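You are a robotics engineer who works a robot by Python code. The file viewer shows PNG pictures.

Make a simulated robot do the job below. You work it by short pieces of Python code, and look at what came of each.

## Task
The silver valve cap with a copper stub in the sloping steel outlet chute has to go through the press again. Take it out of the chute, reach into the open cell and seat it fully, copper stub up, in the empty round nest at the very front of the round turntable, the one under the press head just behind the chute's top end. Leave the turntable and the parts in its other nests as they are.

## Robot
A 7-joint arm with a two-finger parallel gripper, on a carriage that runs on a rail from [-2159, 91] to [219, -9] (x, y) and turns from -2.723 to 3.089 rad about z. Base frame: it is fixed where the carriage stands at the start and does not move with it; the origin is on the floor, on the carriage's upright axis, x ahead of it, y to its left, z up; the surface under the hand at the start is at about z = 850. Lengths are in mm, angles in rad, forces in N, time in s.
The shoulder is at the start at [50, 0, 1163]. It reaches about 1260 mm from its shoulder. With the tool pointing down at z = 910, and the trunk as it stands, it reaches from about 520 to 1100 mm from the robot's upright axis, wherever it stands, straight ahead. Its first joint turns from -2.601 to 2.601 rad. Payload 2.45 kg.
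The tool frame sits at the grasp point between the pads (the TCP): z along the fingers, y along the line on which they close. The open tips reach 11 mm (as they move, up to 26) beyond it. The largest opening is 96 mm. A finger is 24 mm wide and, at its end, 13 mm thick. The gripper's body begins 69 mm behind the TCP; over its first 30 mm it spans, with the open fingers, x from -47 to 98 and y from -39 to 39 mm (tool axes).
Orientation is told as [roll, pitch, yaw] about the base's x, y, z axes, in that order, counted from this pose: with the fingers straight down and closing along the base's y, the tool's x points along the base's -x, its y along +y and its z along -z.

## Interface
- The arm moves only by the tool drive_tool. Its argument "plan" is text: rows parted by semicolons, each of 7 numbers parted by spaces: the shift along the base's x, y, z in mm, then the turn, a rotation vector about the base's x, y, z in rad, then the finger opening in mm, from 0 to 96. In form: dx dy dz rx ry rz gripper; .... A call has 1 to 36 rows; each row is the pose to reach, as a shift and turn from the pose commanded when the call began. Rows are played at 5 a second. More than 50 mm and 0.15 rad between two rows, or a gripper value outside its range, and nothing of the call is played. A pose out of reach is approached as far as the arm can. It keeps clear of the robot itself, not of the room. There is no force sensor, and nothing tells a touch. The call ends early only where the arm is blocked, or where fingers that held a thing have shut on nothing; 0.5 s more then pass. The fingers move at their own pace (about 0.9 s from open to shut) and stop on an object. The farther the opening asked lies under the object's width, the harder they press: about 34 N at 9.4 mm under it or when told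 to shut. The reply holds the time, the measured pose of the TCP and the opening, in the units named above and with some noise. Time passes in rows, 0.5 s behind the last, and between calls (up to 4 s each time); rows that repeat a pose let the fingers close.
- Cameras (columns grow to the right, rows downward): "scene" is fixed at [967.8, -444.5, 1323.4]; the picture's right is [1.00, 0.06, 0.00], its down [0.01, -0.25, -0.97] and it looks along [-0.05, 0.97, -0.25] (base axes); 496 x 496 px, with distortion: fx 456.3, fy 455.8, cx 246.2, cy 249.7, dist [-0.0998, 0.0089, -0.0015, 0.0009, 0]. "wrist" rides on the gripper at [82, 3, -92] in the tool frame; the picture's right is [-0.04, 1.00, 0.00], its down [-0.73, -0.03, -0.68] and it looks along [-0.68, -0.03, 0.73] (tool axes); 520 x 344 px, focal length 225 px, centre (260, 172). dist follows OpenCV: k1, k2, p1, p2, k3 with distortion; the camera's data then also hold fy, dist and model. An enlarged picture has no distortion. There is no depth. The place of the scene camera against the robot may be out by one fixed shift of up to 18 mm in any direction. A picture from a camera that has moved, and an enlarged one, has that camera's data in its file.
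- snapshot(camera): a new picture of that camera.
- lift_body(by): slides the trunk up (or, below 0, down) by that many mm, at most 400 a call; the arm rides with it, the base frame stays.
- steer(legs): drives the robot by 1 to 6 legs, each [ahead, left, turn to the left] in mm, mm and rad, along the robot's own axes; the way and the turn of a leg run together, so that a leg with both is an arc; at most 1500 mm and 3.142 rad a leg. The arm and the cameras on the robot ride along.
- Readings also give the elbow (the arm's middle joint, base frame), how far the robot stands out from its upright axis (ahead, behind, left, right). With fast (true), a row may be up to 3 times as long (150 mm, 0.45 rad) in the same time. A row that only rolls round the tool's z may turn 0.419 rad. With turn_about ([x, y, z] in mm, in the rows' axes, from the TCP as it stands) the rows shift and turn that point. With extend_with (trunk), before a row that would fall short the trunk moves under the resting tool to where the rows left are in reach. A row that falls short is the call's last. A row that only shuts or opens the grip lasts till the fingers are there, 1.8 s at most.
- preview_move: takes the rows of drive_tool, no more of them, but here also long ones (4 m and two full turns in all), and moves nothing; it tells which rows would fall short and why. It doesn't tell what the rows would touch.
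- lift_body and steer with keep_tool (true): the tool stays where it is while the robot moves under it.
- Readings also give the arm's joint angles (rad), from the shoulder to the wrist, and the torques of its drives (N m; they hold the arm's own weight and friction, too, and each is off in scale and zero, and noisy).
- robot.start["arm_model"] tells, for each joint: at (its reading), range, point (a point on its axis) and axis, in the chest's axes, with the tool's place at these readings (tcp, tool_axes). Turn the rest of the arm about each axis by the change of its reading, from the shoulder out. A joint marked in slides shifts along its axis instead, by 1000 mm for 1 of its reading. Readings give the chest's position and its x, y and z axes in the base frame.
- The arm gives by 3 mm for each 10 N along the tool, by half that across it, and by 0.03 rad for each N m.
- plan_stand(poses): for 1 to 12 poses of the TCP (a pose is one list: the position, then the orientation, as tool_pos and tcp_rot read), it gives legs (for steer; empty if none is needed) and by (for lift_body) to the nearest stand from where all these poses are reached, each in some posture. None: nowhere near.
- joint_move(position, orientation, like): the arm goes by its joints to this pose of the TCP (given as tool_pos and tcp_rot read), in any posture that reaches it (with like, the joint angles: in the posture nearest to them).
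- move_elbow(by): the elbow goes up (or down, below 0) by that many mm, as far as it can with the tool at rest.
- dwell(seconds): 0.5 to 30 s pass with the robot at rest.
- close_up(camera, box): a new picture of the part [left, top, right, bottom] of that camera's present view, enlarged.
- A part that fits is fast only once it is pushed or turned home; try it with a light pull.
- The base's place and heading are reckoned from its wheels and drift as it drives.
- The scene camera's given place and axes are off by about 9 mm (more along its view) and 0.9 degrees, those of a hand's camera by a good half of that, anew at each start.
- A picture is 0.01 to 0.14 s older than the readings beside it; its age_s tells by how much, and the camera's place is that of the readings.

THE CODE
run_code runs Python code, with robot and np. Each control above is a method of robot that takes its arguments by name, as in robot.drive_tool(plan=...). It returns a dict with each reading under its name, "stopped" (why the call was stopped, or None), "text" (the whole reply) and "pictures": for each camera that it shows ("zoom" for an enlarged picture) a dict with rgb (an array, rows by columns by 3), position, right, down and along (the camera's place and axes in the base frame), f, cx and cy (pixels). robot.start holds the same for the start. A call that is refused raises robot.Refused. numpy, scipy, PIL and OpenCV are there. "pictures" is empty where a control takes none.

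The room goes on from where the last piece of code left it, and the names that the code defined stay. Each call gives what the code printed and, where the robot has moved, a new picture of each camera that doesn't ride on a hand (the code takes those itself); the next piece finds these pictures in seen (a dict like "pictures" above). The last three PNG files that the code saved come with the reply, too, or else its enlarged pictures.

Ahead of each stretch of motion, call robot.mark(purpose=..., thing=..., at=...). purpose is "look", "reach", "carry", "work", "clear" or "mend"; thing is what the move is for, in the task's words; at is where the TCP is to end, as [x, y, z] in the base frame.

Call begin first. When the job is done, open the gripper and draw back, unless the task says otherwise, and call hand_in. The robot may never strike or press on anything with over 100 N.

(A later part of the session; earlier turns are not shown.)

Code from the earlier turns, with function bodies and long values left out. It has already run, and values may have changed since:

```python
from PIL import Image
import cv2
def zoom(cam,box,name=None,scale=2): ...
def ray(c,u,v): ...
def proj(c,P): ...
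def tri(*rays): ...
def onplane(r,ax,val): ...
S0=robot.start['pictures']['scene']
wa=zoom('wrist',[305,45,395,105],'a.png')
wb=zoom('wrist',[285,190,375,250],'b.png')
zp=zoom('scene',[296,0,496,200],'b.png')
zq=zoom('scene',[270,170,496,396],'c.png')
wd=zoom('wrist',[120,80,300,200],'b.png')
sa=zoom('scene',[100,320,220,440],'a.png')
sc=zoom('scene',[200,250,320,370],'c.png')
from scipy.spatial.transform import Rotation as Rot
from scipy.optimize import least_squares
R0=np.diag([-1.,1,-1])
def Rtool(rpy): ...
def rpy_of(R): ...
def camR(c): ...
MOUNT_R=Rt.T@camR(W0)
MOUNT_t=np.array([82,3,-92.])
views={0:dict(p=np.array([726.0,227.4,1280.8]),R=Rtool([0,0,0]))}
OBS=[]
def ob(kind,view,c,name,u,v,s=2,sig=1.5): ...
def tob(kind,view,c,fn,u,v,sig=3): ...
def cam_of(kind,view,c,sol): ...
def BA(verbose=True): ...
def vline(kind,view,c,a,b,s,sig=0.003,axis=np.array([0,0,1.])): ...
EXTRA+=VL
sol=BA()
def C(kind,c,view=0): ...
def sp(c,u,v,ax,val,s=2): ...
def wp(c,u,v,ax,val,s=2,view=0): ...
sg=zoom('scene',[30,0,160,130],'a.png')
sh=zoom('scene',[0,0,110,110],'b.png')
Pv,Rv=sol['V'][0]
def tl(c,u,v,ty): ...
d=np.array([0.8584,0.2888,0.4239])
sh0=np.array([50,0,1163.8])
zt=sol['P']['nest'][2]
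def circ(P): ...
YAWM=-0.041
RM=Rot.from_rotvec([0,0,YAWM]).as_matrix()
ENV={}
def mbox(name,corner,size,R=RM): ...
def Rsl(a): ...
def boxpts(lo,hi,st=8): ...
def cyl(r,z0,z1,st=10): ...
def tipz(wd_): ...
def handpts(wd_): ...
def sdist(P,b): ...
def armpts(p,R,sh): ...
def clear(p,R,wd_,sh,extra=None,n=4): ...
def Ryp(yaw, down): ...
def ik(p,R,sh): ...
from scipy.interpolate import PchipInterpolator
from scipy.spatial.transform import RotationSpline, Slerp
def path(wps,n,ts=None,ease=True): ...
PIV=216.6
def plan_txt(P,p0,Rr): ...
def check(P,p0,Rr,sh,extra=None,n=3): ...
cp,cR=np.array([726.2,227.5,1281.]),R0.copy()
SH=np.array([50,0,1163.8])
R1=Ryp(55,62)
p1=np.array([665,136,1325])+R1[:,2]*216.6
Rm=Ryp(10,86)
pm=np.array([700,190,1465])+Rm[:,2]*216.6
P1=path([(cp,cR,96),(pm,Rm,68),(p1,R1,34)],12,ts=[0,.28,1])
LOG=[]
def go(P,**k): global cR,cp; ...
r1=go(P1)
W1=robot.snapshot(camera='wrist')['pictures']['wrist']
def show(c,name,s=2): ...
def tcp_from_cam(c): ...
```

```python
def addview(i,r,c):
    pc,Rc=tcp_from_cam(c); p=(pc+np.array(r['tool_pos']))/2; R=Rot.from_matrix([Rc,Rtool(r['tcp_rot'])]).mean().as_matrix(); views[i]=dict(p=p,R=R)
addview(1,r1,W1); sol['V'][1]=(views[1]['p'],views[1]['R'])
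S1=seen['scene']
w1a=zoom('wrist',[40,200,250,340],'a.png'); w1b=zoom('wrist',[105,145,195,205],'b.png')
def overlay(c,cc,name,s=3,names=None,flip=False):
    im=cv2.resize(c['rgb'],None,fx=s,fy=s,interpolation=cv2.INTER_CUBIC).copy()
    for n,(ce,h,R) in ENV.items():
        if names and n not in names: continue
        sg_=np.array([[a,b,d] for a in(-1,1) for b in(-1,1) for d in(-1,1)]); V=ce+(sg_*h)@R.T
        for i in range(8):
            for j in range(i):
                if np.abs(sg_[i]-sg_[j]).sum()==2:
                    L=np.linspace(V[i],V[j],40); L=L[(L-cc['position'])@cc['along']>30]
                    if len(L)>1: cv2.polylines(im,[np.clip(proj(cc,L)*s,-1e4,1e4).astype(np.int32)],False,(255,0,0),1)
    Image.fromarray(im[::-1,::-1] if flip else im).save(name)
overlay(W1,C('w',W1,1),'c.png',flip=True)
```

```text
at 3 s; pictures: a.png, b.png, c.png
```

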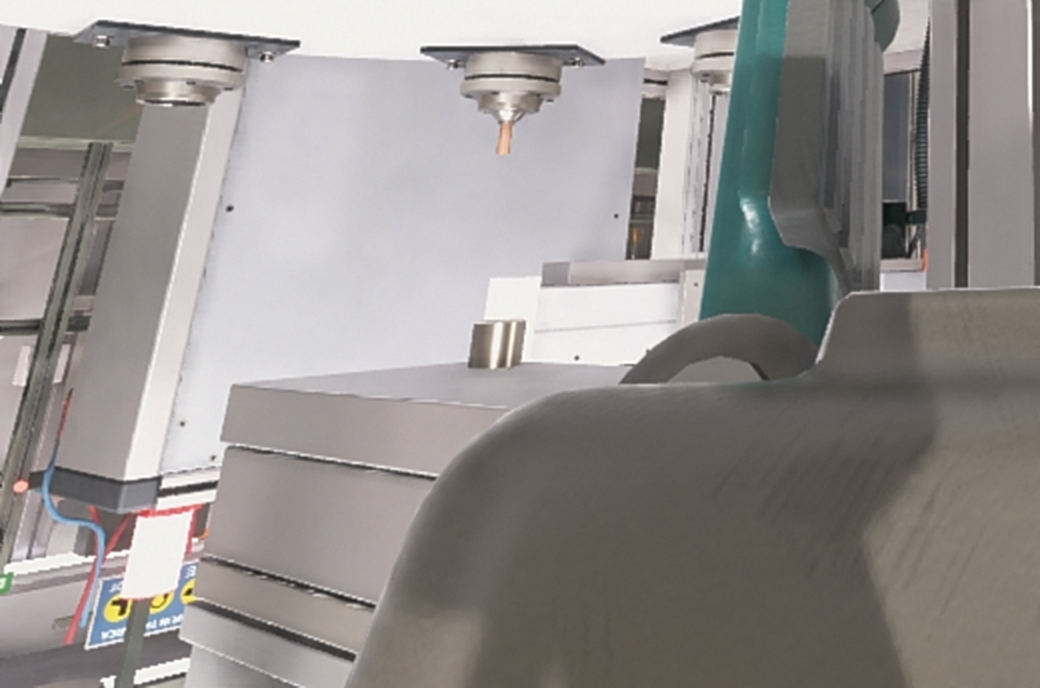

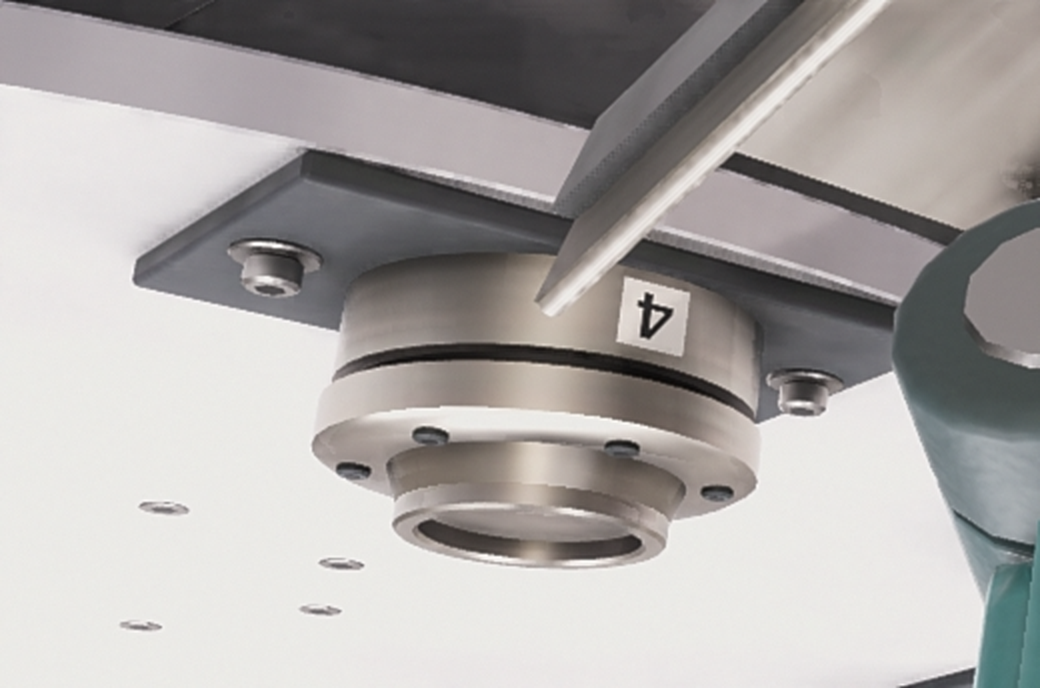

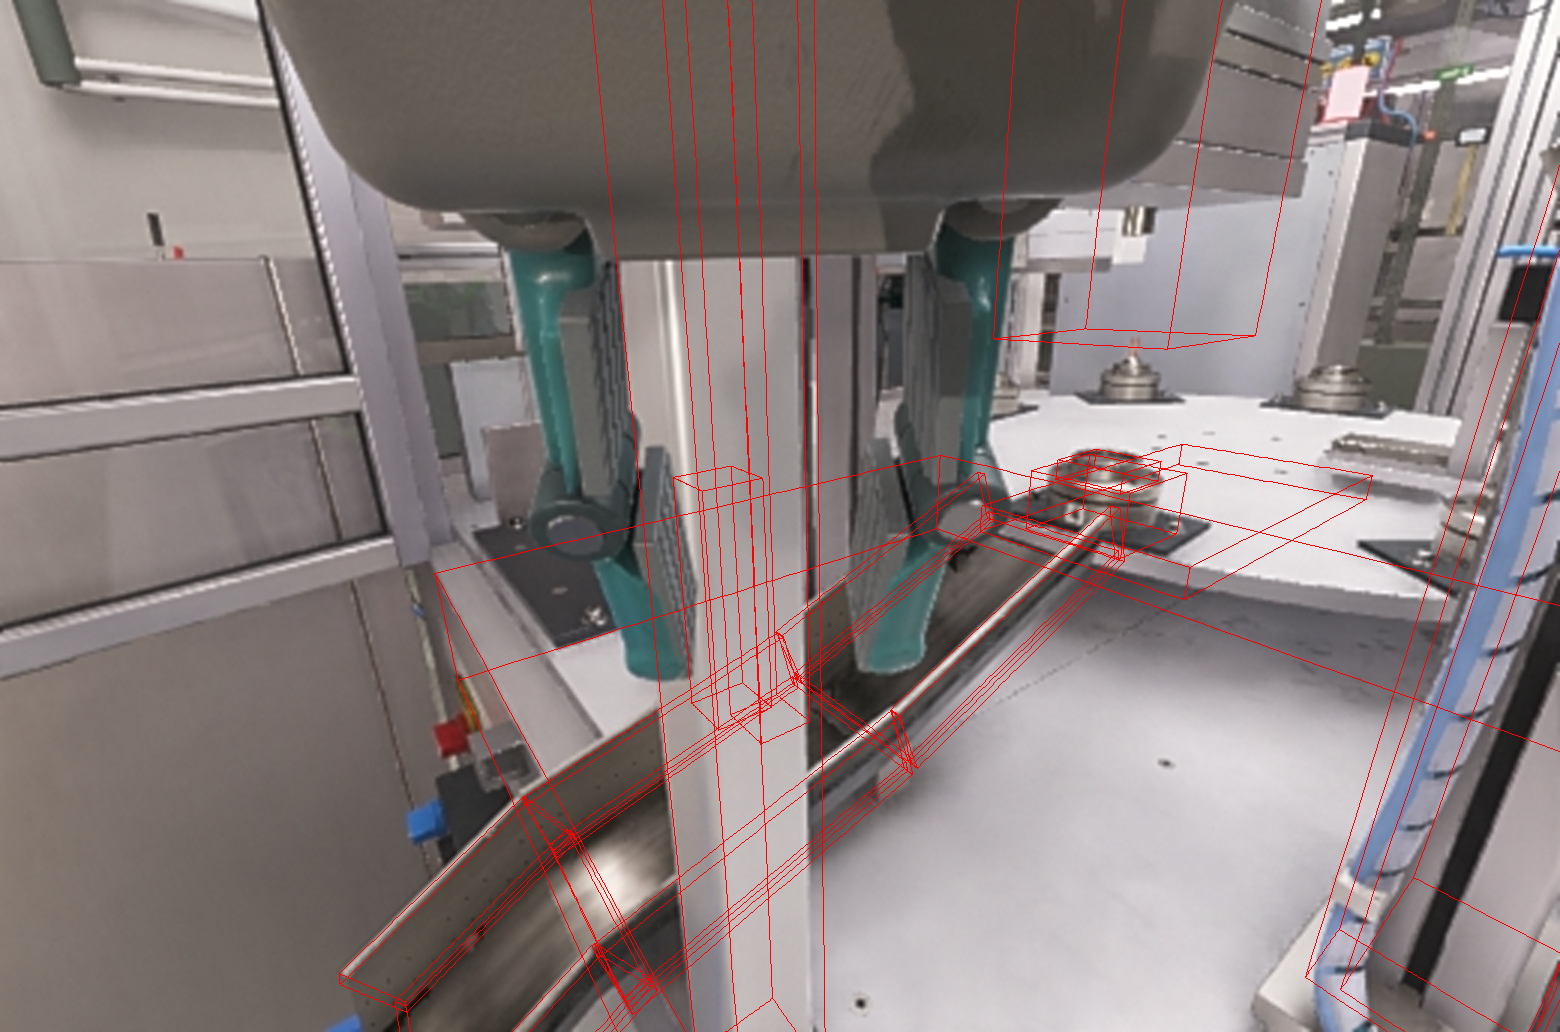

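```python
ob('w',1,w1b,'nest',529,534); ob('w',1,w1b,'bolt4',270,289); ob('w',1,w1b,'pc4',302,176,sig=3)
ob('w',1,w1b,'scrA',622,452); ob('w',1,w1b,'scrB',430,440); ob('w',1,w1b,'scrC',352,474)
ob('w',1,W1,'hole1',466,19,sig=1); ob('w',1,W1,'hole2',263,179,sig=1); ob('w',0,wd,'hole2',921,483)
ob('w',1,w1b,'chuteTopR',548,310,sig=3); ob('w',0,wb,'chuteTopR',282,150,sig=3)
ob('w',1,W1,'kink2R',441,218,sig=1.5); ob('s',0,sc,'kink2R',327,711,sig=3)
ob('w',1,W1,'chuteEndL',809,38,sig=1.5); ob('s',0,sa,'chuteEndL',209,275,sig=3)
sol=BA()
N=sol['P']['nest']
for n,u,v in [('punch bottom',498,321),('punch top',494,367)]:
    print(n,tri(ray(C('w',w1a,1),u/2,v/2),(N,np.array([0,0,1.]))))
zh=tri(ray(C('w',w1a,1),494/2,367/2),(N,np.array([0,0,1.])))[0][2]
print('head corner',wp(w1a,232,386,2,zh,view=1),wp(w1a,510,408,2,zh,view=1),wp(w1a,535,362,2,zh,view=1),wp(w1a,630,367,2,zh,view=1))
print(C('w',w1a,1)['position'])
print('head by scene',[sp(zp,860,912,1,y) for y in (300,330,360)])
print('occlusion limit',wp(W1,5,500,0,1110,view=1),wp(W1,5,680,0,1110,view=1),wp(W1,40,490,0,1110,view=1))
print('grey box',[ (sp(zq,523,312,1,y),sp(zq,488,280,2,sp(zq,523,312,1,y)[2])) for y in (0,50,100)])
w1c=zoom('wrist',[0,200,150,300],'a.png')
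```

```text
big w 0 nest [-0.87  3.3 ]
  big w 0 pc4 [-0.37  2.87]
cost 41.58036959213584 n 90
scene [-13.89   6.51  -0.16] [ 4.19 16.97 -1.84] wrist [-1.68 -1.97 -6.06] [-8.38  0.22  1.87] sd [0.22 0.42 1.28] [2.04 1.79 2.58] q [  5.53   8.96 -32.83  12.45  60.16 -36.6 ]
bolt4 [1252.21  358.52  976.34] [2.51 2.26 1.93]
brk [708.41 287.33 853.65] [1.02 1.51 2.46]
chuteEndL [622.06 460.1  854.84] [1.61 4.27 3.5 ]
chuteTopR [1077.88  334.66 1028.35] [2.3  1.77 1.79]
colbolt [971.52  76.86 876.8 ] [1.66 1.41 2.32]
colpl [956.   173.39 867.71] [1.6  1.8  2.47]
hole1 [816.93 287.79 855.39] [0.93 1.26 2.16]
hole2 [1099.23  276.91  855.24] [3.75 2.03 3.79]
kink1R [715.1  352.73 909.3 ] [0.89 1.41 2.12]
kink2R [893.33 340.65 957.47] [1.19 2.12 2.03]
nest [1249.53  423.57 1020.91] [2.5  2.44 1.85]
pc4 [1203.5   342.08  966.45] [2.65 2.18 2.04]
scrA [1210.03  422.13 1009.28] [2.26 2.33 1.82]
scrB [1231.25  388.74 1009.27] [2.35 2.26 1.82]
scrC [1270.67  390.34 1009.28] [2.53 2.37 1.84]
stub [818.74 412.34 944.79] [0.9  1.51 1.85]
punch bottom (array([1249.75,  423.14, 1207.06]), [0.48632782283154835, 0.4863278228314308])
punch top (array([1249.53,  423.58, 1228.08]), [0.007123507335443718, 0.007123507335518128])
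head corner [1284.42  325.64 1228.08] [1073.24  342.24 1228.08] [1255.59  447.39 1228.08] [1174.59  450.43 1228.08]
[ 656.06  124.44 1181.99]
head by scene [array([1284.82,  300.  , 1242.25]), array([1298.27,  330.  , 1238.96]), array([1311.72,  360.  , 1235.66])]
occlusion limit [1110.    169.57 1171.39] [1110.    194.48 1276.43] [1110.    184.27 1165.18]
grey box [(array([1072.94,    0.  , 1219.29]), array([1073.27,   34.66, 1219.29])), (array([1086.53,   50.  , 1207.42]), array([1086.89,   88.61, 1207.42])), (array([1100.12,  100.  , 1195.55]), array([1100.52,  142.57, 1195.55]))]
at 3 s; pictures: a.png
```

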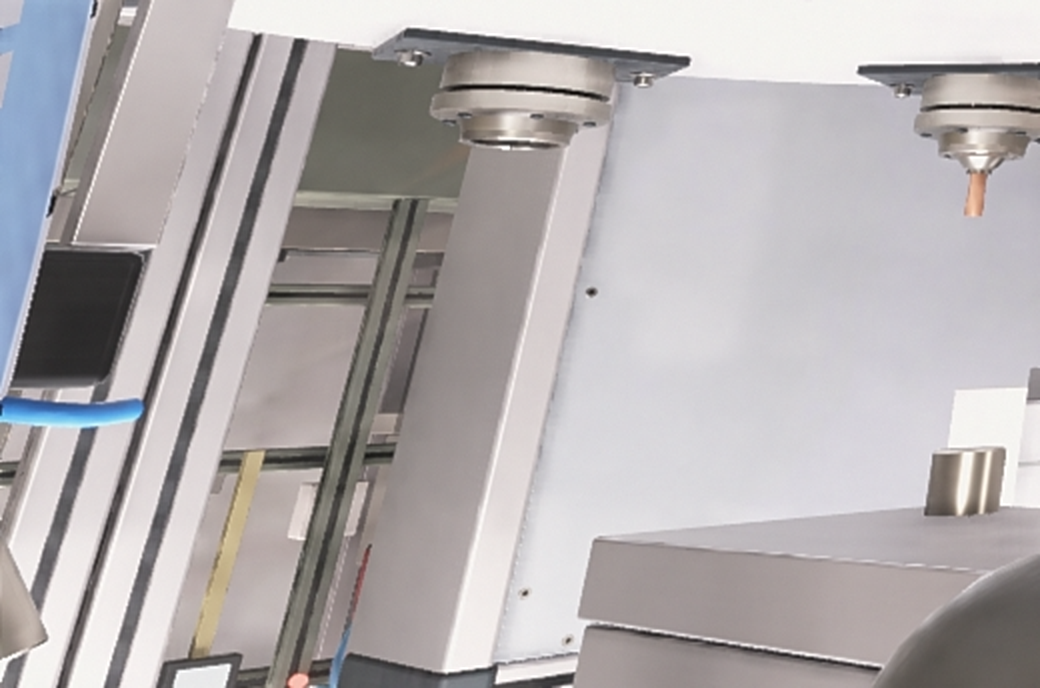

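```python
mbox('head',[940,335,1222],[365,200,500]); mbox('punch',[1236,411,1204],[27,27,30]); mbox('column',[1003,95,850],[230,70,600])
for s in (100,150,190):
    sh_=SH+RM@[s,0,0]
    for yaw in (35,40,45,50):
        R=Ryp(yaw,22); p=np.array([1249.5,423.6,1055])-R[:,2]*15
        print(s,yaw,ik(p,R,sh_),clear(p,R,12,sh_,n=6))
ax=np.array([-np.sin(np.radians(14.5)),0,np.cos(np.radians(14.5))]); Rc_=Rsl(np.radians(14.5))@RM.T
for yaw in (90,100,105,110):
    R=Rc_@Ryp(yaw,22); p=sol['P']['stub']-Rc_[:,2]*13-R[:,2]*15
    print(yaw,ik(p,R,SH+RM@[150,0,0]),clear(p,R,34,SH+RM@[150,0,0],n=6))
for s in range(0,151,30):
    dd=RM@[s,0,0]; print(s,clear(cp+dd,cR,34,SH+dd,n=2))
```

```text
100 35 (973, 0.46, 0.65) [(3.3, 'cam', 'c2R'), (9.9, 'cam', 'c2F'), (21.3, 'finger', 'nestring'), (27.5, 'wrist', 'head'), (31.8, 'finger', 'nestbody'), (32.0, 'arm', 'post')]
100 40 (979, 0.53, 0.79) [(10.2, 'cam', 'c2R'), (14.3, 'cam', 'c2F'), (21.3, 'finger', 'nestring'), (31.8, 'finger', 'nestbody'), (33.9, 'wrist', 'head'), (44.6, 'arm', 'post')]
100 45 (987, 0.61, 0.9) [(21.3, 'finger', 'nestring'), (23.0, 'cam', 'c2R'), (25.4, 'cam', 'c2F'), (31.4, 'arm', 'cable'), (31.8, 'finger', 'nestbody'), (38.9, 'arm', 'column')]
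100 50 (997, 0.69, 0.98) [(18.7, 'arm', 'cable'), (21.3, 'finger', 'nestring'), (25.4, 'arm', 'column'), (31.8, 'finger', 'nestbody'), (36.1, 'cam', 'c2R'), (38.0, 'cam', 'c2F')]
150 35 (926, 0.45, 0.62) [(3.3, 'cam', 'c2R'), (9.9, 'cam', 'c2F'), (21.3, 'finger', 'nestring'), (27.3, 'wrist', 'head'), (31.8, 'finger', 'nestbody'), (37.3, 'arm', 'post')]
150 40 (932, 0.52, 0.77) [(10.2, 'cam', 'c2R'), (14.3, 'cam', 'c2F'), (21.3, 'finger', 'nestring'), (31.8, 'finger', 'nestbody'), (34.3, 'wrist', 'head'), (43.0, 'arm', 'cable')]
150 45 (940, 0.59, 0.88) [(21.3, 'finger', 'nestring'), (23.0, 'cam', 'c2R'), (25.4, 'cam', 'c2F'), (28.7, 'arm', 'cable'), (31.8, 'finger', 'nestbody'), (36.9, 'arm', 'column')]
150 50 (950, 0.68, 0.97) [(16.1, 'arm', 'cable'), (21.3, 'finger', 'nestring'), (23.4, 'arm', 'column'), (31.8, 'finger', 'nestbody'), (36.1, 'cam', 'c2R'), (38.0, 'cam', 'c2F')]
190 35 (889, 0.44, 0.59) [(3.3, 'cam', 'c2R'), (9.9, 'cam', 'c2F'), (21.3, 'finger', 'nestring'), (27.2, 'wrist', 'head'), (31.8, 'finger', 'nestbody'), (41.9, 'arm', 'post')]
190 40 (895, 0.5, 0.75) [(10.2, 'cam', 'c2R'), (14.3, 'cam', 'c2F'), (21.3, 'finger', 'nestring'), (31.8, 'finger', 'nestbody'), (34.8, 'wrist', 'head'), (40.9, 'arm', 'cable')]
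190 45 (902, 0.58, 0.87) [(21.3, 'finger', 'nestring'), (23.0, 'cam', 'c2R'), (25.4, 'cam', 'c2F'), (26.4, 'arm', 'cable'), (31.8, 'finger', 'nestbody'), (35.1, 'arm', 'column')]
190 50 (912, 0.67, 0.96) [(13.1, 'arm', 'cable'), (21.2, 'arm', 'column'), (21.3, 'finger', 'nestring'), (31.8, 'finger', 'nestbody'), (36.1, 'cam', 'c2R'), (38.0, 'cam', 'c2F')]
90 (650, 1.09, 1.25) [(-19.7, 'body', 'post'), (-9.5, 'box', 'post'), (8.6, 'finger', 'post'), (9.0, 'finger', 'c1R'), (13.9, 'body', 'c1R'), (19.0, 'cam', 'table')]
100 (683, 1.26, 1.18) [(-3.6, 'body', 'post'), (6.6, 'box', 'post'), (7.1, 'finger', 'c1R'), (9.3, 'finger', 'post'), (9.7, 'body', 'c1R'), (21.1, 'finger', 'c1F')]
105 (700, 1.35, 1.15) [(3.8, 'body', 'post'), (6.3, 'body', 'c1R'), (6.6, 'finger', 'c1R'), (13.8, 'finger', 'post'), (14.4, 'box', 'post'), (14.6, 'body', 'c2R')]
110 (717, 1.43, 1.12) [(5.0, 'finger', 'c1R'), (5.8, 'body', 'c1R'), (8.8, 'body', 'c2R'), (10.8, 'body', 'post'), (18.5, 'finger', 'post'), (19.2, 'finger', 'c1L')]
0 [(40.1, 'finger', 'post'), (56.6, 'box', 'post')]
30 [(27.6, 'finger', 'post'), (45.9, 'box', 'post')]
60 [(27.5, 'finger', 'post'), (45.7, 'box', 'post')]
90 [(32.2, 'finger', 'post'), (48.0, 'box', 'post')]
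120 [(48.1, 'finger', 'post'), (54.1, 'body', 'post')]
150 [(69.7, 'finger', 'cable'), (71.4, 'finger', 'post')]
at 3 s; pictures: none, as the robot has not moved
```

```python
sh_=SH+RM@[150,0,0]
for al in (26,30,34):
    for yaw in (38,42,46):
        R=Ryp(yaw,al); p=np.array([1249.5,423.6,1062])-R[:,2]*15
        print('nest',al,yaw,ik(p,R,sh_),clear(p,R,12,sh_,n=5))
    for yaw in (105,112,120,128):
        R=Rc_@Ryp(yaw,al); p=sol['P']['stub']-Rc_[:,2]*13-R[:,2]*15
        print('grasp',al,yaw,ik(p,R,sh_),clear(p,R,34,sh_,n=6))
```

```text
nest 26 38 (936, 0.56, 0.59) [(11.1, 'wrist', 'head'), (11.3, 'cam', 'c2R'), (23.1, 'arm', 'head'), (26.1, 'cam', 'c2F'), (27.9, 'finger', 'nestring')]
nest 26 42 (941, 0.61, 0.7) [(15.8, 'wrist', 'head'), (20.2, 'cam', 'c2R'), (27.9, 'finger', 'nestring'), (29.2, 'arm', 'head'), (29.8, 'cam', 'c2F')]
nest 26 46 (947, 0.66, 0.78) [(21.1, 'wrist', 'head'), (27.9, 'finger', 'nestring'), (29.2, 'arm', 'cable'), (31.0, 'cam', 'c2R'), (36.1, 'cam', 'c2F')]
grasp 26 105 (694, 1.32, 1.08) [(1.8, 'body', 'post'), (8.4, 'finger', 'c1R'), (12.0, 'body', 'c1R'), (12.1, 'box', 'post'), (13.9, 'finger', 'post'), (17.6, 'body', 'c2R')]
grasp 26 112 (718, 1.43, 1.04) [(6.8, 'finger', 'c1R'), (11.9, 'body', 'c1R'), (11.9, 'body', 'post'), (12.1, 'body', 'c2R'), (17.8, 'finger', 'c1L'), (20.4, 'finger', 'post')]
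grasp 26 120 (745, 1.55, 0.99) [(5.9, 'finger', 'c1R'), (11.8, 'body', 'c1R'), (13.0, 'body', 'c2R'), (15.1, 'finger', 'c1L'), (20.8, 'finger', 'c1F'), (23.0, 'body', 'post')]
grasp 26 128 (771, 1.66, 0.94) [(5.8, 'finger', 'c1R'), (11.8, 'body', 'c1R'), (13.1, 'finger', 'c1L'), (14.2, 'body', 'c2R'), (18.3, 'cam', 'c2R'), (20.8, 'finger', 'c1F')]
nest 30 38 (943, 0.62, 0.5) [(-0.8, 'wrist', 'head'), (9.1, 'arm', 'head'), (14.3, 'cam', 'c2R'), (23.3, 'body', 'head'), (27.6, 'finger', 'nestring')]
nest 30 42 (948, 0.67, 0.6) [(3.2, 'wrist', 'head'), (17.2, 'arm', 'head'), (23.4, 'cam', 'c2R'), (25.5, 'body', 'head'), (27.6, 'finger', 'nestring')]
nest 30 46 (954, 0.72, 0.68) [(7.3, 'wrist', 'head'), (25.8, 'arm', 'head'), (27.6, 'finger', 'nestring'), (30.2, 'body', 'head'), (31.6, 'arm', 'cable')]
grasp 30 105 (690, 1.3, 1.01) [(-0.6, 'body', 'post'), (9.7, 'box', 'post'), (11.1, 'finger', 'c1R'), (13.7, 'finger', 'post'), (17.9, 'body', 'c1R'), (19.9, 'finger', 'c1L')]
grasp 30 112 (712, 1.4, 0.97) [(9.7, 'finger', 'c1R'), (9.8, 'body', 'post'), (17.2, 'finger', 'c1L'), (17.9, 'body', 'c1R'), (17.9, 'body', 'c2R'), (20.4, 'box', 'post')]
grasp 30 120 (738, 1.52, 0.93) [(9.0, 'finger', 'c1R'), (14.5, 'finger', 'c1L'), (17.9, 'body', 'c1R'), (18.8, 'body', 'c2R'), (20.6, 'finger', 'c1F'), (21.2, 'body', 'post')]
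grasp 30 128 (764, 1.63, 0.88) [(8.5, 'finger', 'c1R'), (12.4, 'finger', 'c1L'), (17.9, 'body', 'c1R'), (19.2, 'cam', 'c2R'), (20.4, 'body', 'c2R'), (20.6, 'finger', 'c1F')]
nest 34 38 (951, 0.7, 0.43) [(-12.9, 'wrist', 'head'), (1.0, 'arm', 'head'), (10.9, 'body', 'head'), (21.9, 'cam', 'c2R'), (27.4, 'finger', 'nestring')]
nest 34 42 (956, 0.73, 0.52) [(-7.0, 'wrist', 'head'), (10.2, 'arm', 'head'), (12.3, 'body', 'head'), (27.4, 'finger', 'nestring'), (28.4, 'cam', 'c2R')]
nest 34 46 (962, 0.78, 0.6) [(-4.4, 'wrist', 'head'), (16.5, 'body', 'head'), (18.9, 'arm', 'head'), (27.4, 'finger', 'nestring'), (35.0, 'arm', 'cable')]
grasp 34 105 (685, 1.28, 0.93) [(-2.7, 'body', 'post'), (10.3, 'box', 'post'), (13.5, 'finger', 'post'), (14.1, 'finger', 'c1R'), (19.4, 'finger', 'c1L'), (19.5, 'wrist', 'post')]
grasp 34 112 (707, 1.38, 0.9) [(7.8, 'body', 'post'), (12.8, 'finger', 'c1R'), (16.7, 'finger', 'c1L'), (18.9, 'box', 'post'), (20.4, 'finger', 'c1F'), (20.7, 'finger', 'post')]
grasp 34 120 (732, 1.5, 0.86) [(11.6, 'finger', 'c1R'), (14.0, 'finger', 'c1L'), (19.2, 'body', 'post'), (20.4, 'finger', 'c1F'), (23.8, 'body', 'c1R'), (24.8, 'body', 'c2R')]
grasp 34 128 (757, 1.6, 0.82) [(11.1, 'finger', 'c1R'), (11.9, 'finger', 'c1L'), (19.6, 'cam', 'c2R'), (19.8, 'arm', 'post'), (20.4, 'finger', 'c1F'), (23.5, 'cam', 'c1R')]
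at 3 s; pictures: none, as the robot has not moved
```

```python
robot.mark(purpose='reach',thing='silver valve cap in the outlet chute',at=[float(x) for x in cp+RM@[150,0,0]])
r2=robot.steer(legs=[[150,-6.5,0]]); print(r2['text'],r2['stopped'])
W2=robot.snapshot(camera='wrist')['pictures']['wrist']; show(W2,'a.png')
print(tcp_from_cam(W2)[0],rpy_of(tcp_from_cam(W2)[1])*1000)
```

```text
t: 4.8
tool_pos: [874.4, 216.2, 1134.5]
tcp_rot: [-0.002, -0.489, 0.97]
width: 33.8
joint angles: [-0.216, 1.82, 0.072, 0.12, 0.326, -1.454, -0.724]
joint torques: [0.08, 20.6, 10.55, 9.35, 0.22, 1.04, 0.12]
elbow: [722.7, 110.0, 1297.8]
trunk travel left (down, up): [-668.0, 42.0]
robot x, y, heading: [149.1, -6.0, 0.003]
stands out: [761.0, 2524.0, 328.0, 219.0]
chest position: [150.3, -7.0, 1163.1]
chest axes: [[1.0, 0.0044, 0.0003], [-0.0044, 1.0, -0.0001], [-0.0003, 0.0001, 1.0]] None
[ 873.61  216.68 1132.77] [  -1.26 -488.74  966.84]
at 5 s; pictures: scene, a.png
```

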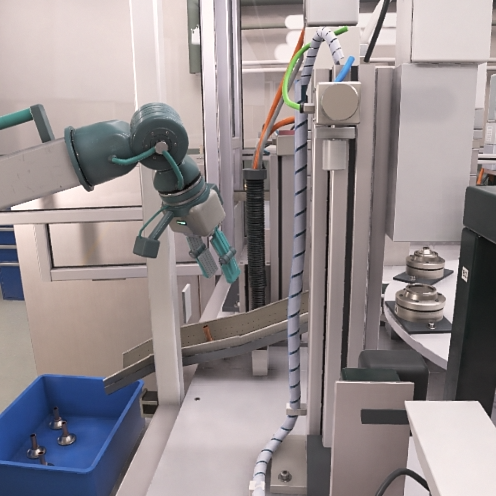

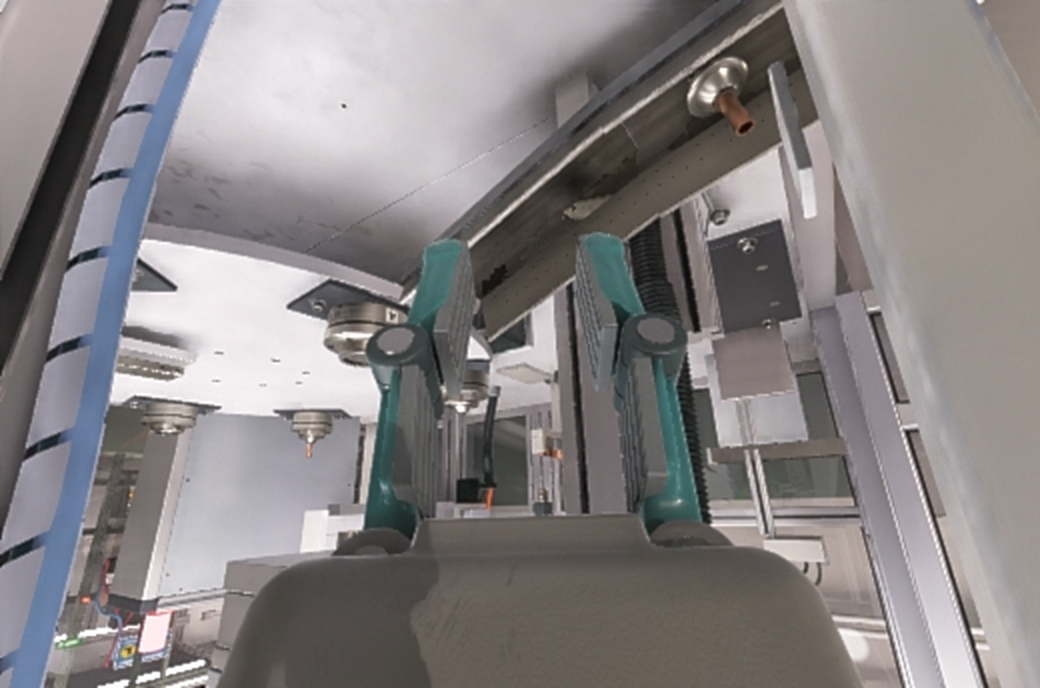

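```python
addview(2,r2,W2); sol['V'][2]=(views[2]['p'],views[2]['R']); S2=seen['scene']
w2a=zoom('wrist',[318,18,405,76],'a.png'); w2b=zoom('wrist',[260,0,440,120],'b.png'); s2a=zoom('scene',[160,275,243,358],'c.png')
```

```text
at 5 s; pictures: a.png, b.png, c.png
```

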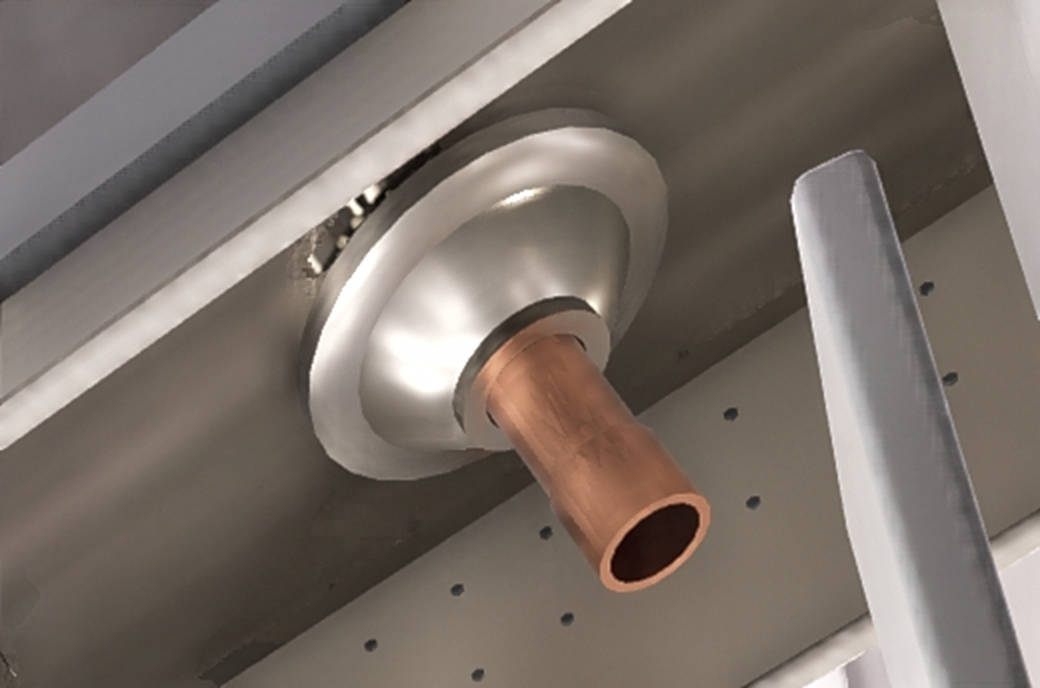

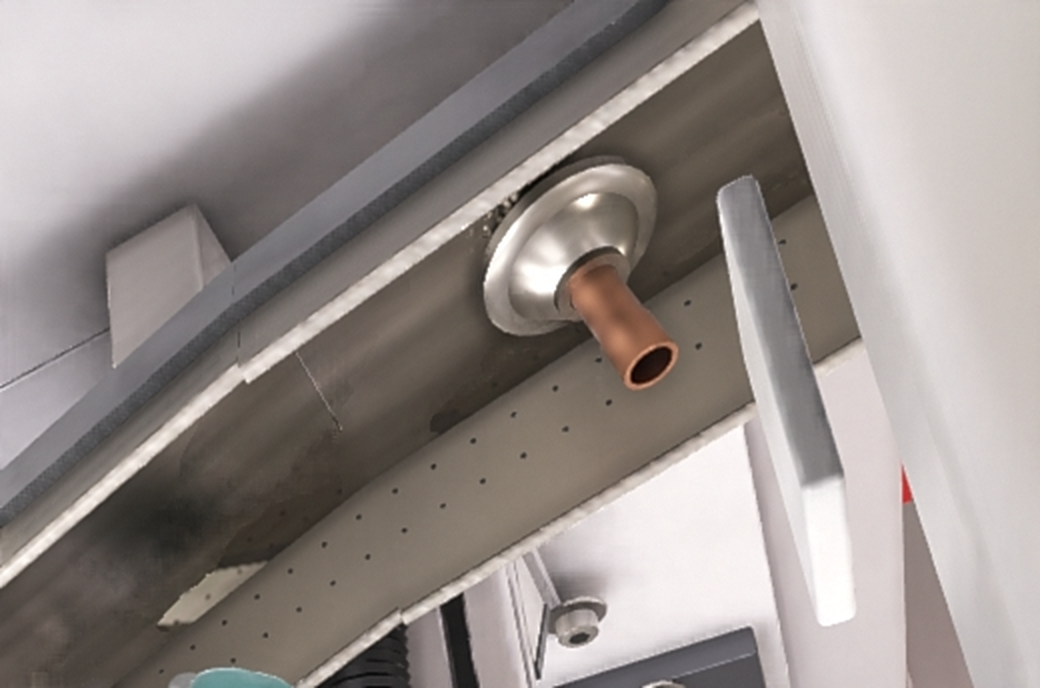

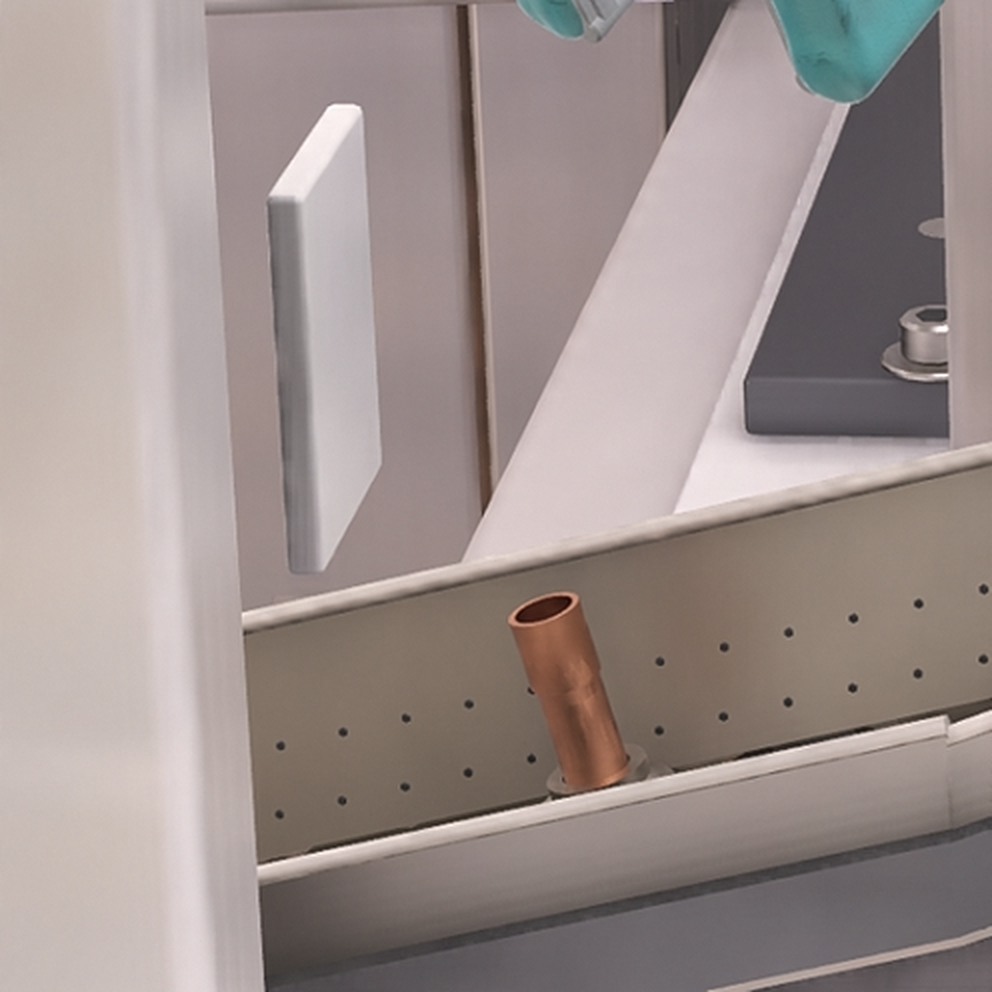

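```python
w2c=zoom('wrist',[100,120,220,200],'a.png'); s2b=zoom('scene',[170,210,253,293],'b.png'); w2d=zoom('wrist',[180,105,345,215],'c.png')
```

```text
at 5 s; pictures: a.png, b.png, c.png
```

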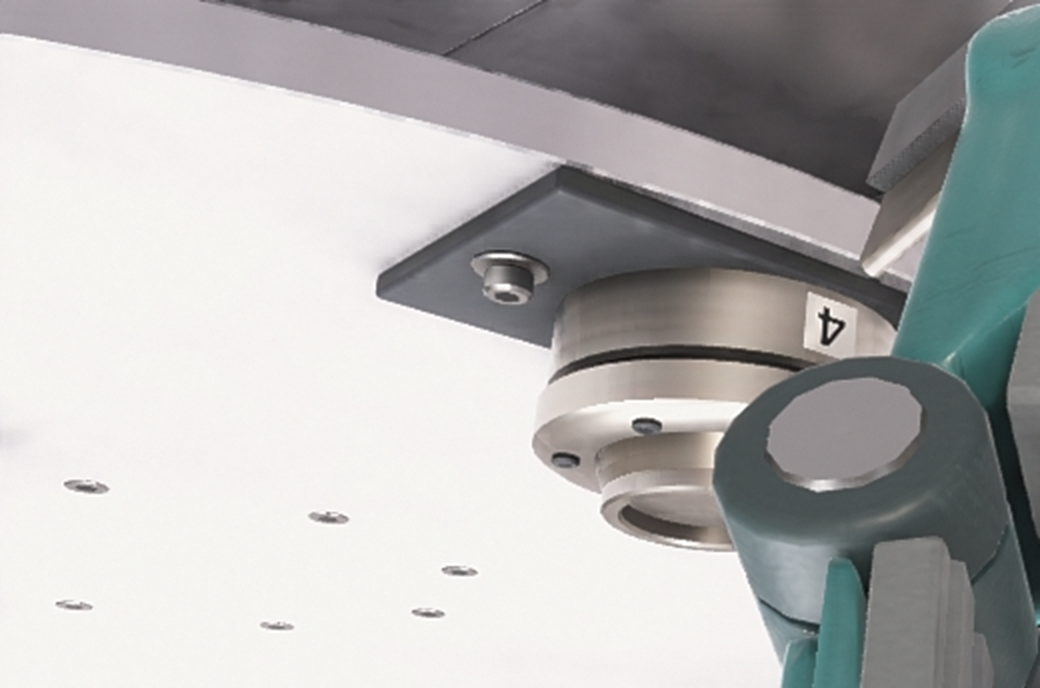

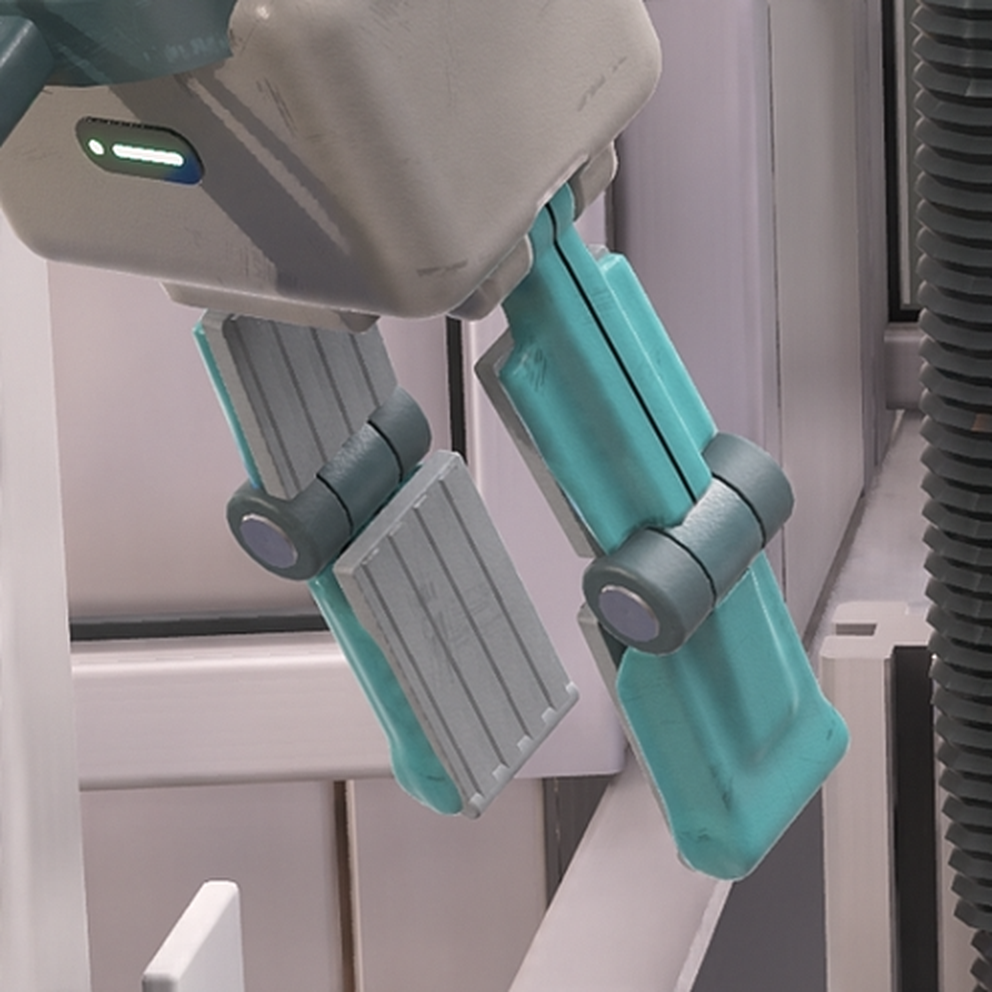

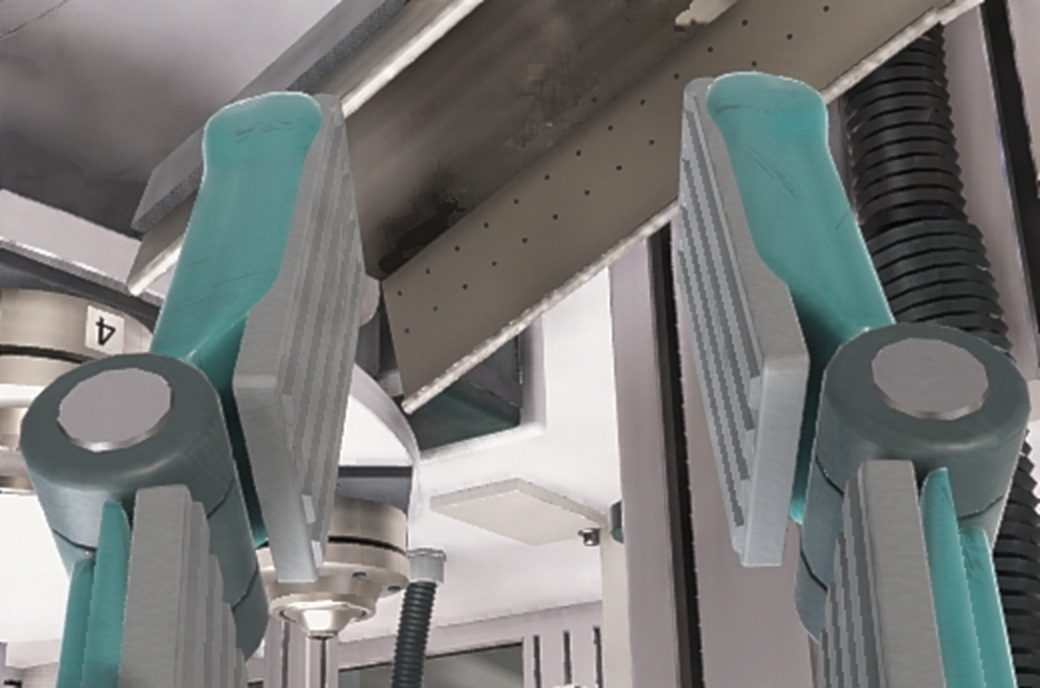

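```python
su=[(280,746),(343,732),(406,718),(469,704),(660,661),(724,647),(789,632),(853,618),(918,603),(983,589)]
wu=[(794,287),(698,346),(609,402),(566,429),(524,455),(483,481),(443,506),(404,530)]
au=[(855,31),(836,114),(818,193),(800,272),(782,349),(766,423),(749,495),(733,567),(717,636)]
print(np.array([sp(s2a,u,v,1,456) for u,v in su])); print(np.array([wp(w2b,u,v,1,456,view=2) for u,v in wu])); print(np.array([wp(wa,u,v,1,454) for u,v in au]))
for n,a,b in [('stub',(544,609),(w2a,655,542)),('plate near bottom',(306,571),(w2b,735,182)),('near top',(285,199),(w2b,823,482)),('far top',(344,106),(w2b,837,620))]:
    print(n,tri(ray(C('s',s2a),a[0]/2,a[1]/2),ray(C('w',b[0],2),b[1]/2,b[2]/2)))
```

```text
[[761.72 456.   898.2 ]
 [773.47 456.   901.08]
 [785.19 456.   903.95]
 [796.88 456.   906.81]
 [832.11 456.   915.55]
 [843.84 456.   918.38]
 [855.73 456.   921.4 ]
 [867.4  456.   924.22]
 [879.23 456.   927.22]
 [891.01 456.   930.02]]
[[788.47 456.   903.58]
 [812.17 456.   908.51]
 [835.71 456.   913.81]
 [847.63 456.   916.47]
 [859.62 456.   919.04]
 [871.73 456.   921.83]
 [883.9  456.   924.51]
 [896.11 456.   927.08]]
[[771.41 454.   908.2 ]
 [783.57 454.   909.9 ]
 [795.5  454.   911.59]
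 [807.82 454.   913.35]
 [820.27 454.   914.94]
 [832.45 454.   917.  ]
 [844.86 454.   918.53]
 [857.5  454.   920.49]
 [870.11 454.   922.17]]
stub (array([820.37, 405.24, 948.79]), [1.0621645411920995, 1.062164541191793])
plate near bottom (array([798.34, 317.15, 993.89]), [1.295200441012089, 1.2952004410121416])
near top (array([ 798.46,  314.45, 1055.07]), [1.0918372486593502, 1.0918372486591343])
far top (array([ 800.62,  351.41, 1057.26]), [0.9123400387907482, 0.9123400387906841])
at 5 s; pictures: none, as the robot has not moved
```

```python
for k,(u,v) in zip([0,1,2,3,6,7,8,9,10,11],su):
    if k>0: ob('s',0,s2a,f'h{k:02d}',u,v,sig=2)
for k,(u,v) in zip([2,4,6,7,8,9,10,11],wu): ob('w',2,w2b,f'h{k:02d}',u,v)
for k,(u,v) in zip(range(1,10),au):
    if k!=5: ob('w',0,wa,f'h{k:02d}',u,v,sig=2)
ob('w',2,w2a,'stub',655,542); ob('s',0,s2a,'stub',544,609)
ob('w',2,w2c,'bolt4',507,297); ob('w',2,w2c,'scrB',647,428); ob('w',2,w2c,'scrC',565,462); ob('w',2,w2c,'chuteTopR',872,272,sig=3); ob('w',2,W2,'hole2',343.5,105.5,sig=1)
ob('w',2,w2b,'kink2R',243,374,sig=4)
for n,a,b in [('t1',(163,508),(329,517)),('t2',(341,564),(459,571)),('t3',(320,609),(428,612)),('t4',(140,625),(277,625))]: ob('w',1,w1b,n,*a); ob('w',2,w2c,n,*b)
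# hand at 34 mm: q[6] = advance of the fingers, q[7] = half opening
for vv,cs in ((2,s2b),):
    tob('s',vv,cs,lambda q:[q[3],q[4]-48.3+q[7],q[5]+q[6]],267,541); tob('s',vv,cs,lambda q:[q[3],-(q[4]-48.3+q[7]),q[5]+q[6]],628,614)
    for i,(u,v) in enumerate([(477,802),(501,773),(524,745),(548,717)]): pass
tob('w',2,w2d,lambda q:[q[3],-(q[4]-48.3+q[7]),q[5]+q[6]],116,406,2); tob('w',2,w2d,lambda q:[q[3],q[4]-48.3+q[7],q[5]+q[6]],930,375,2)
Q0=np.array([5.5,9,-32,12.5,60,-35.,13,17,0,0,0]); QS=np.array([1,1.5,10,5,10,10,3,.7,2,2,.004])
def BA(verbose=True,skip=('h0','h1','t')):
    names=sorted({o[5] for o in OBS if isinstance(o[5],str)}); vs=sorted(views); nq=len(Q0); k0=12+nq
    def unpack(x):
        sol=dict(s=x[:6],w=x[6:12],q=x[12:k0]); k=k0; sol['V']={}; sol['dv']=x[k0:k0+6*len(vs)].reshape(-1,6); q=sol['q']
        for v in vs:
            p,R=views[v]['p']+x[k:k+3],Rot.from_rotvec(x[k+3:k+6]).as_matrix()@views[v]['R']; k+=6
            if v<2: D=Rot.from_rotvec([0,0,q[10]]).as_matrix(); p,R=D@p+[q[8],q[9],0],D@R
            sol['V'][v]=(p,R)
        sol['P']={n:x[k+3*i:k+3*i+3] for i,n in enumerate(names)}; return sol
    x0=np.zeros(k0+6*len(vs)+3*len(names)); x0[12:k0]=Q0; x0[:6]=sol['s']; x0[6:12]=sol['w']; s0=unpack(x0)
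    for i,n in enumerate(names):
        rs=[ray(cam_of(o[0],o[1],o[2],s0),o[3],o[4]) for o in OBS if o[5]==n]
        x0[k0+6*len(vs)+3*i:][:3]=sol['P'][n] if n in sol['P'] else tri(*rs)[0]
    def res(x,show=False):
        sol=unpack(x); r=[]; cache={}
        for kind,view,c,u,v,n,sg in OBS:
            key=(kind,view,id(c))
            if key not in cache: cache[key]=cam_of(kind,view,c,sol)
            P=sol['P'][n] if isinstance(n,str) else sol['V'][view][0]+sol['V'][view][1]@np.array(n(sol['q']))
            e=(proj(cache[key],P)-[u,v])/sg; r+=list(e)
            if show and np.abs(e).max()>2.2: print('  big',kind,view,n if isinstance(n,str) else 'tool',e)
        r+=list(sol['s'][:3]/11)+list(sol['s'][3:]/0.011)+list(sol['w'][:3]/3.5)+list(sol['w'][3:]/0.007)
        r+=list((sol['q']-Q0)/QS)+list((sol['dv']/[.6,.6,.6,.002,.002,.002]).ravel())
        for f in EXTRA: r+=list(np.atleast_1d(f(sol)))
        return np.array(r)
    o=least_squares(res,x0,x_scale='jac',loss='soft_l1',f_scale=2.5,max_nfev=30); s=unpack(o.x); res(o.x,True)
    sd=np.sqrt(np.diag(np.linalg.inv(o.jac.T@o.jac)))
    if verbose:
        print('cost',o.cost,'n',len(o.fun)-len(x0)); print('scene',s['s'][:3],s['s'][3:]*1000,'wrist',s['w'][:3],s['w'][3:]*1000,'sd',sd[6:9],sd[9:12]*1000,'q',s['q'],s['q'][10]); print(s['dv']*[1,1,1,1000,1000,1000])
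        for i,n in enumerate(names):
            if not n.startswith(skip): print(n,s['P'][n],sd[k0+6*len(vs)+3*i:][:3])
    return s
sol=BA(skip=('zz',))
```

```text
big w 0 nest [-0.8   3.53]
  big w 0 pc4 [-0.36  2.98]
cost 45.19292874353828 n 138
scene [-11.61   5.87  -1.22] [ 5.49 16.26 -2.41] wrist [-1.5  -1.93 -5.93] [-8.5  -1.34  2.53] sd [0.23 0.32 1.26] [1.72 1.98 2.08] q [  5.54   9.02 -32.77  12.4   60.31 -36.45  14.91  17.57   2.33   0.18
   0.  ] 0.00032908605420213413
[[ 0.05  0.38 -0.05  2.3   1.94  0.76]
 [ 0.14 -0.36 -0.27 -2.23  0.01 -0.34]
 [-0.16 -0.03  0.32  1.    1.38 -0.09]]
bolt4 [1255.6   359.32  976.11] [1.76 1.78 1.64]
brk [711.15 288.1  852.91] [1.17 1.57 2.08]
chuteEndL [624.46 461.92 853.75] [1.87 3.9  3.  ]
chuteTopR [1079.47  335.01 1028.8 ] [1.72 1.54 1.55]
colbolt [974.45  77.35 875.94] [1.01 1.27 1.79]
colpl [958.97 174.02 866.94] [1.13 1.69 2.04]
h01 [776.14 458.55 899.9 ] [1.06 1.44 1.71]
h02 [788.1  457.87 903.22] [1.05 1.42 1.68]
h03 [799.77 457.2  906.25] [1.03 1.44 1.69]
h04 [811.89 456.66 909.3 ] [1.05 1.47 1.8 ]
h06 [835.37 455.08 915.97] [0.99 1.45 1.65]
h07 [847.15 454.33 919.14] [0.99 1.45 1.65]
h08 [859.06 453.6  922.42] [0.98 1.46 1.64]
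h09 [870.85 452.84 925.65] [0.98 1.47 1.63]
h10 [882.63 451.72 929.09] [0.98 2.05 1.79]
h11 [894.43 450.8  932.29] [0.98 2.02 1.77]
hole1 [819.77 288.61 854.66] [0.89 1.2  1.71]
hole2 [1102.43  277.66  854.43] [2.69 1.7  3.02]
kink1R [717.82 353.52 908.66] [1.09 1.42 1.8 ]
kink2R [896.03 342.41 956.54] [0.98 1.78 1.75]
nest [1252.93  424.46 1020.69] [1.82 1.92 1.63]
pc4 [1206.82  342.87  966.1 ] [2.05 1.77 1.78]
scrA [1213.35  423.03 1009.  ] [1.6  1.83 1.58]
scrB [1234.57  389.56 1008.98] [1.64 1.77 1.57]
scrC [1274.11  391.16 1008.99] [1.78 1.86 1.59]
stub [821.38 413.   944.49] [0.91 1.28 1.5 ]
t1 [1520.45  443.85  961.88] [10.25  4.68  3.46]
t2 [1558.21  515.1   960.7 ] [11.14  5.72  3.63]
t3 [1630.4   541.62  960.46] [13.73  6.8   4.04]
t4 [1693.23  507.24  962.02] [16.92  7.19  4.5 ]
at 5 s; pictures: none, as the robot has not moved
```

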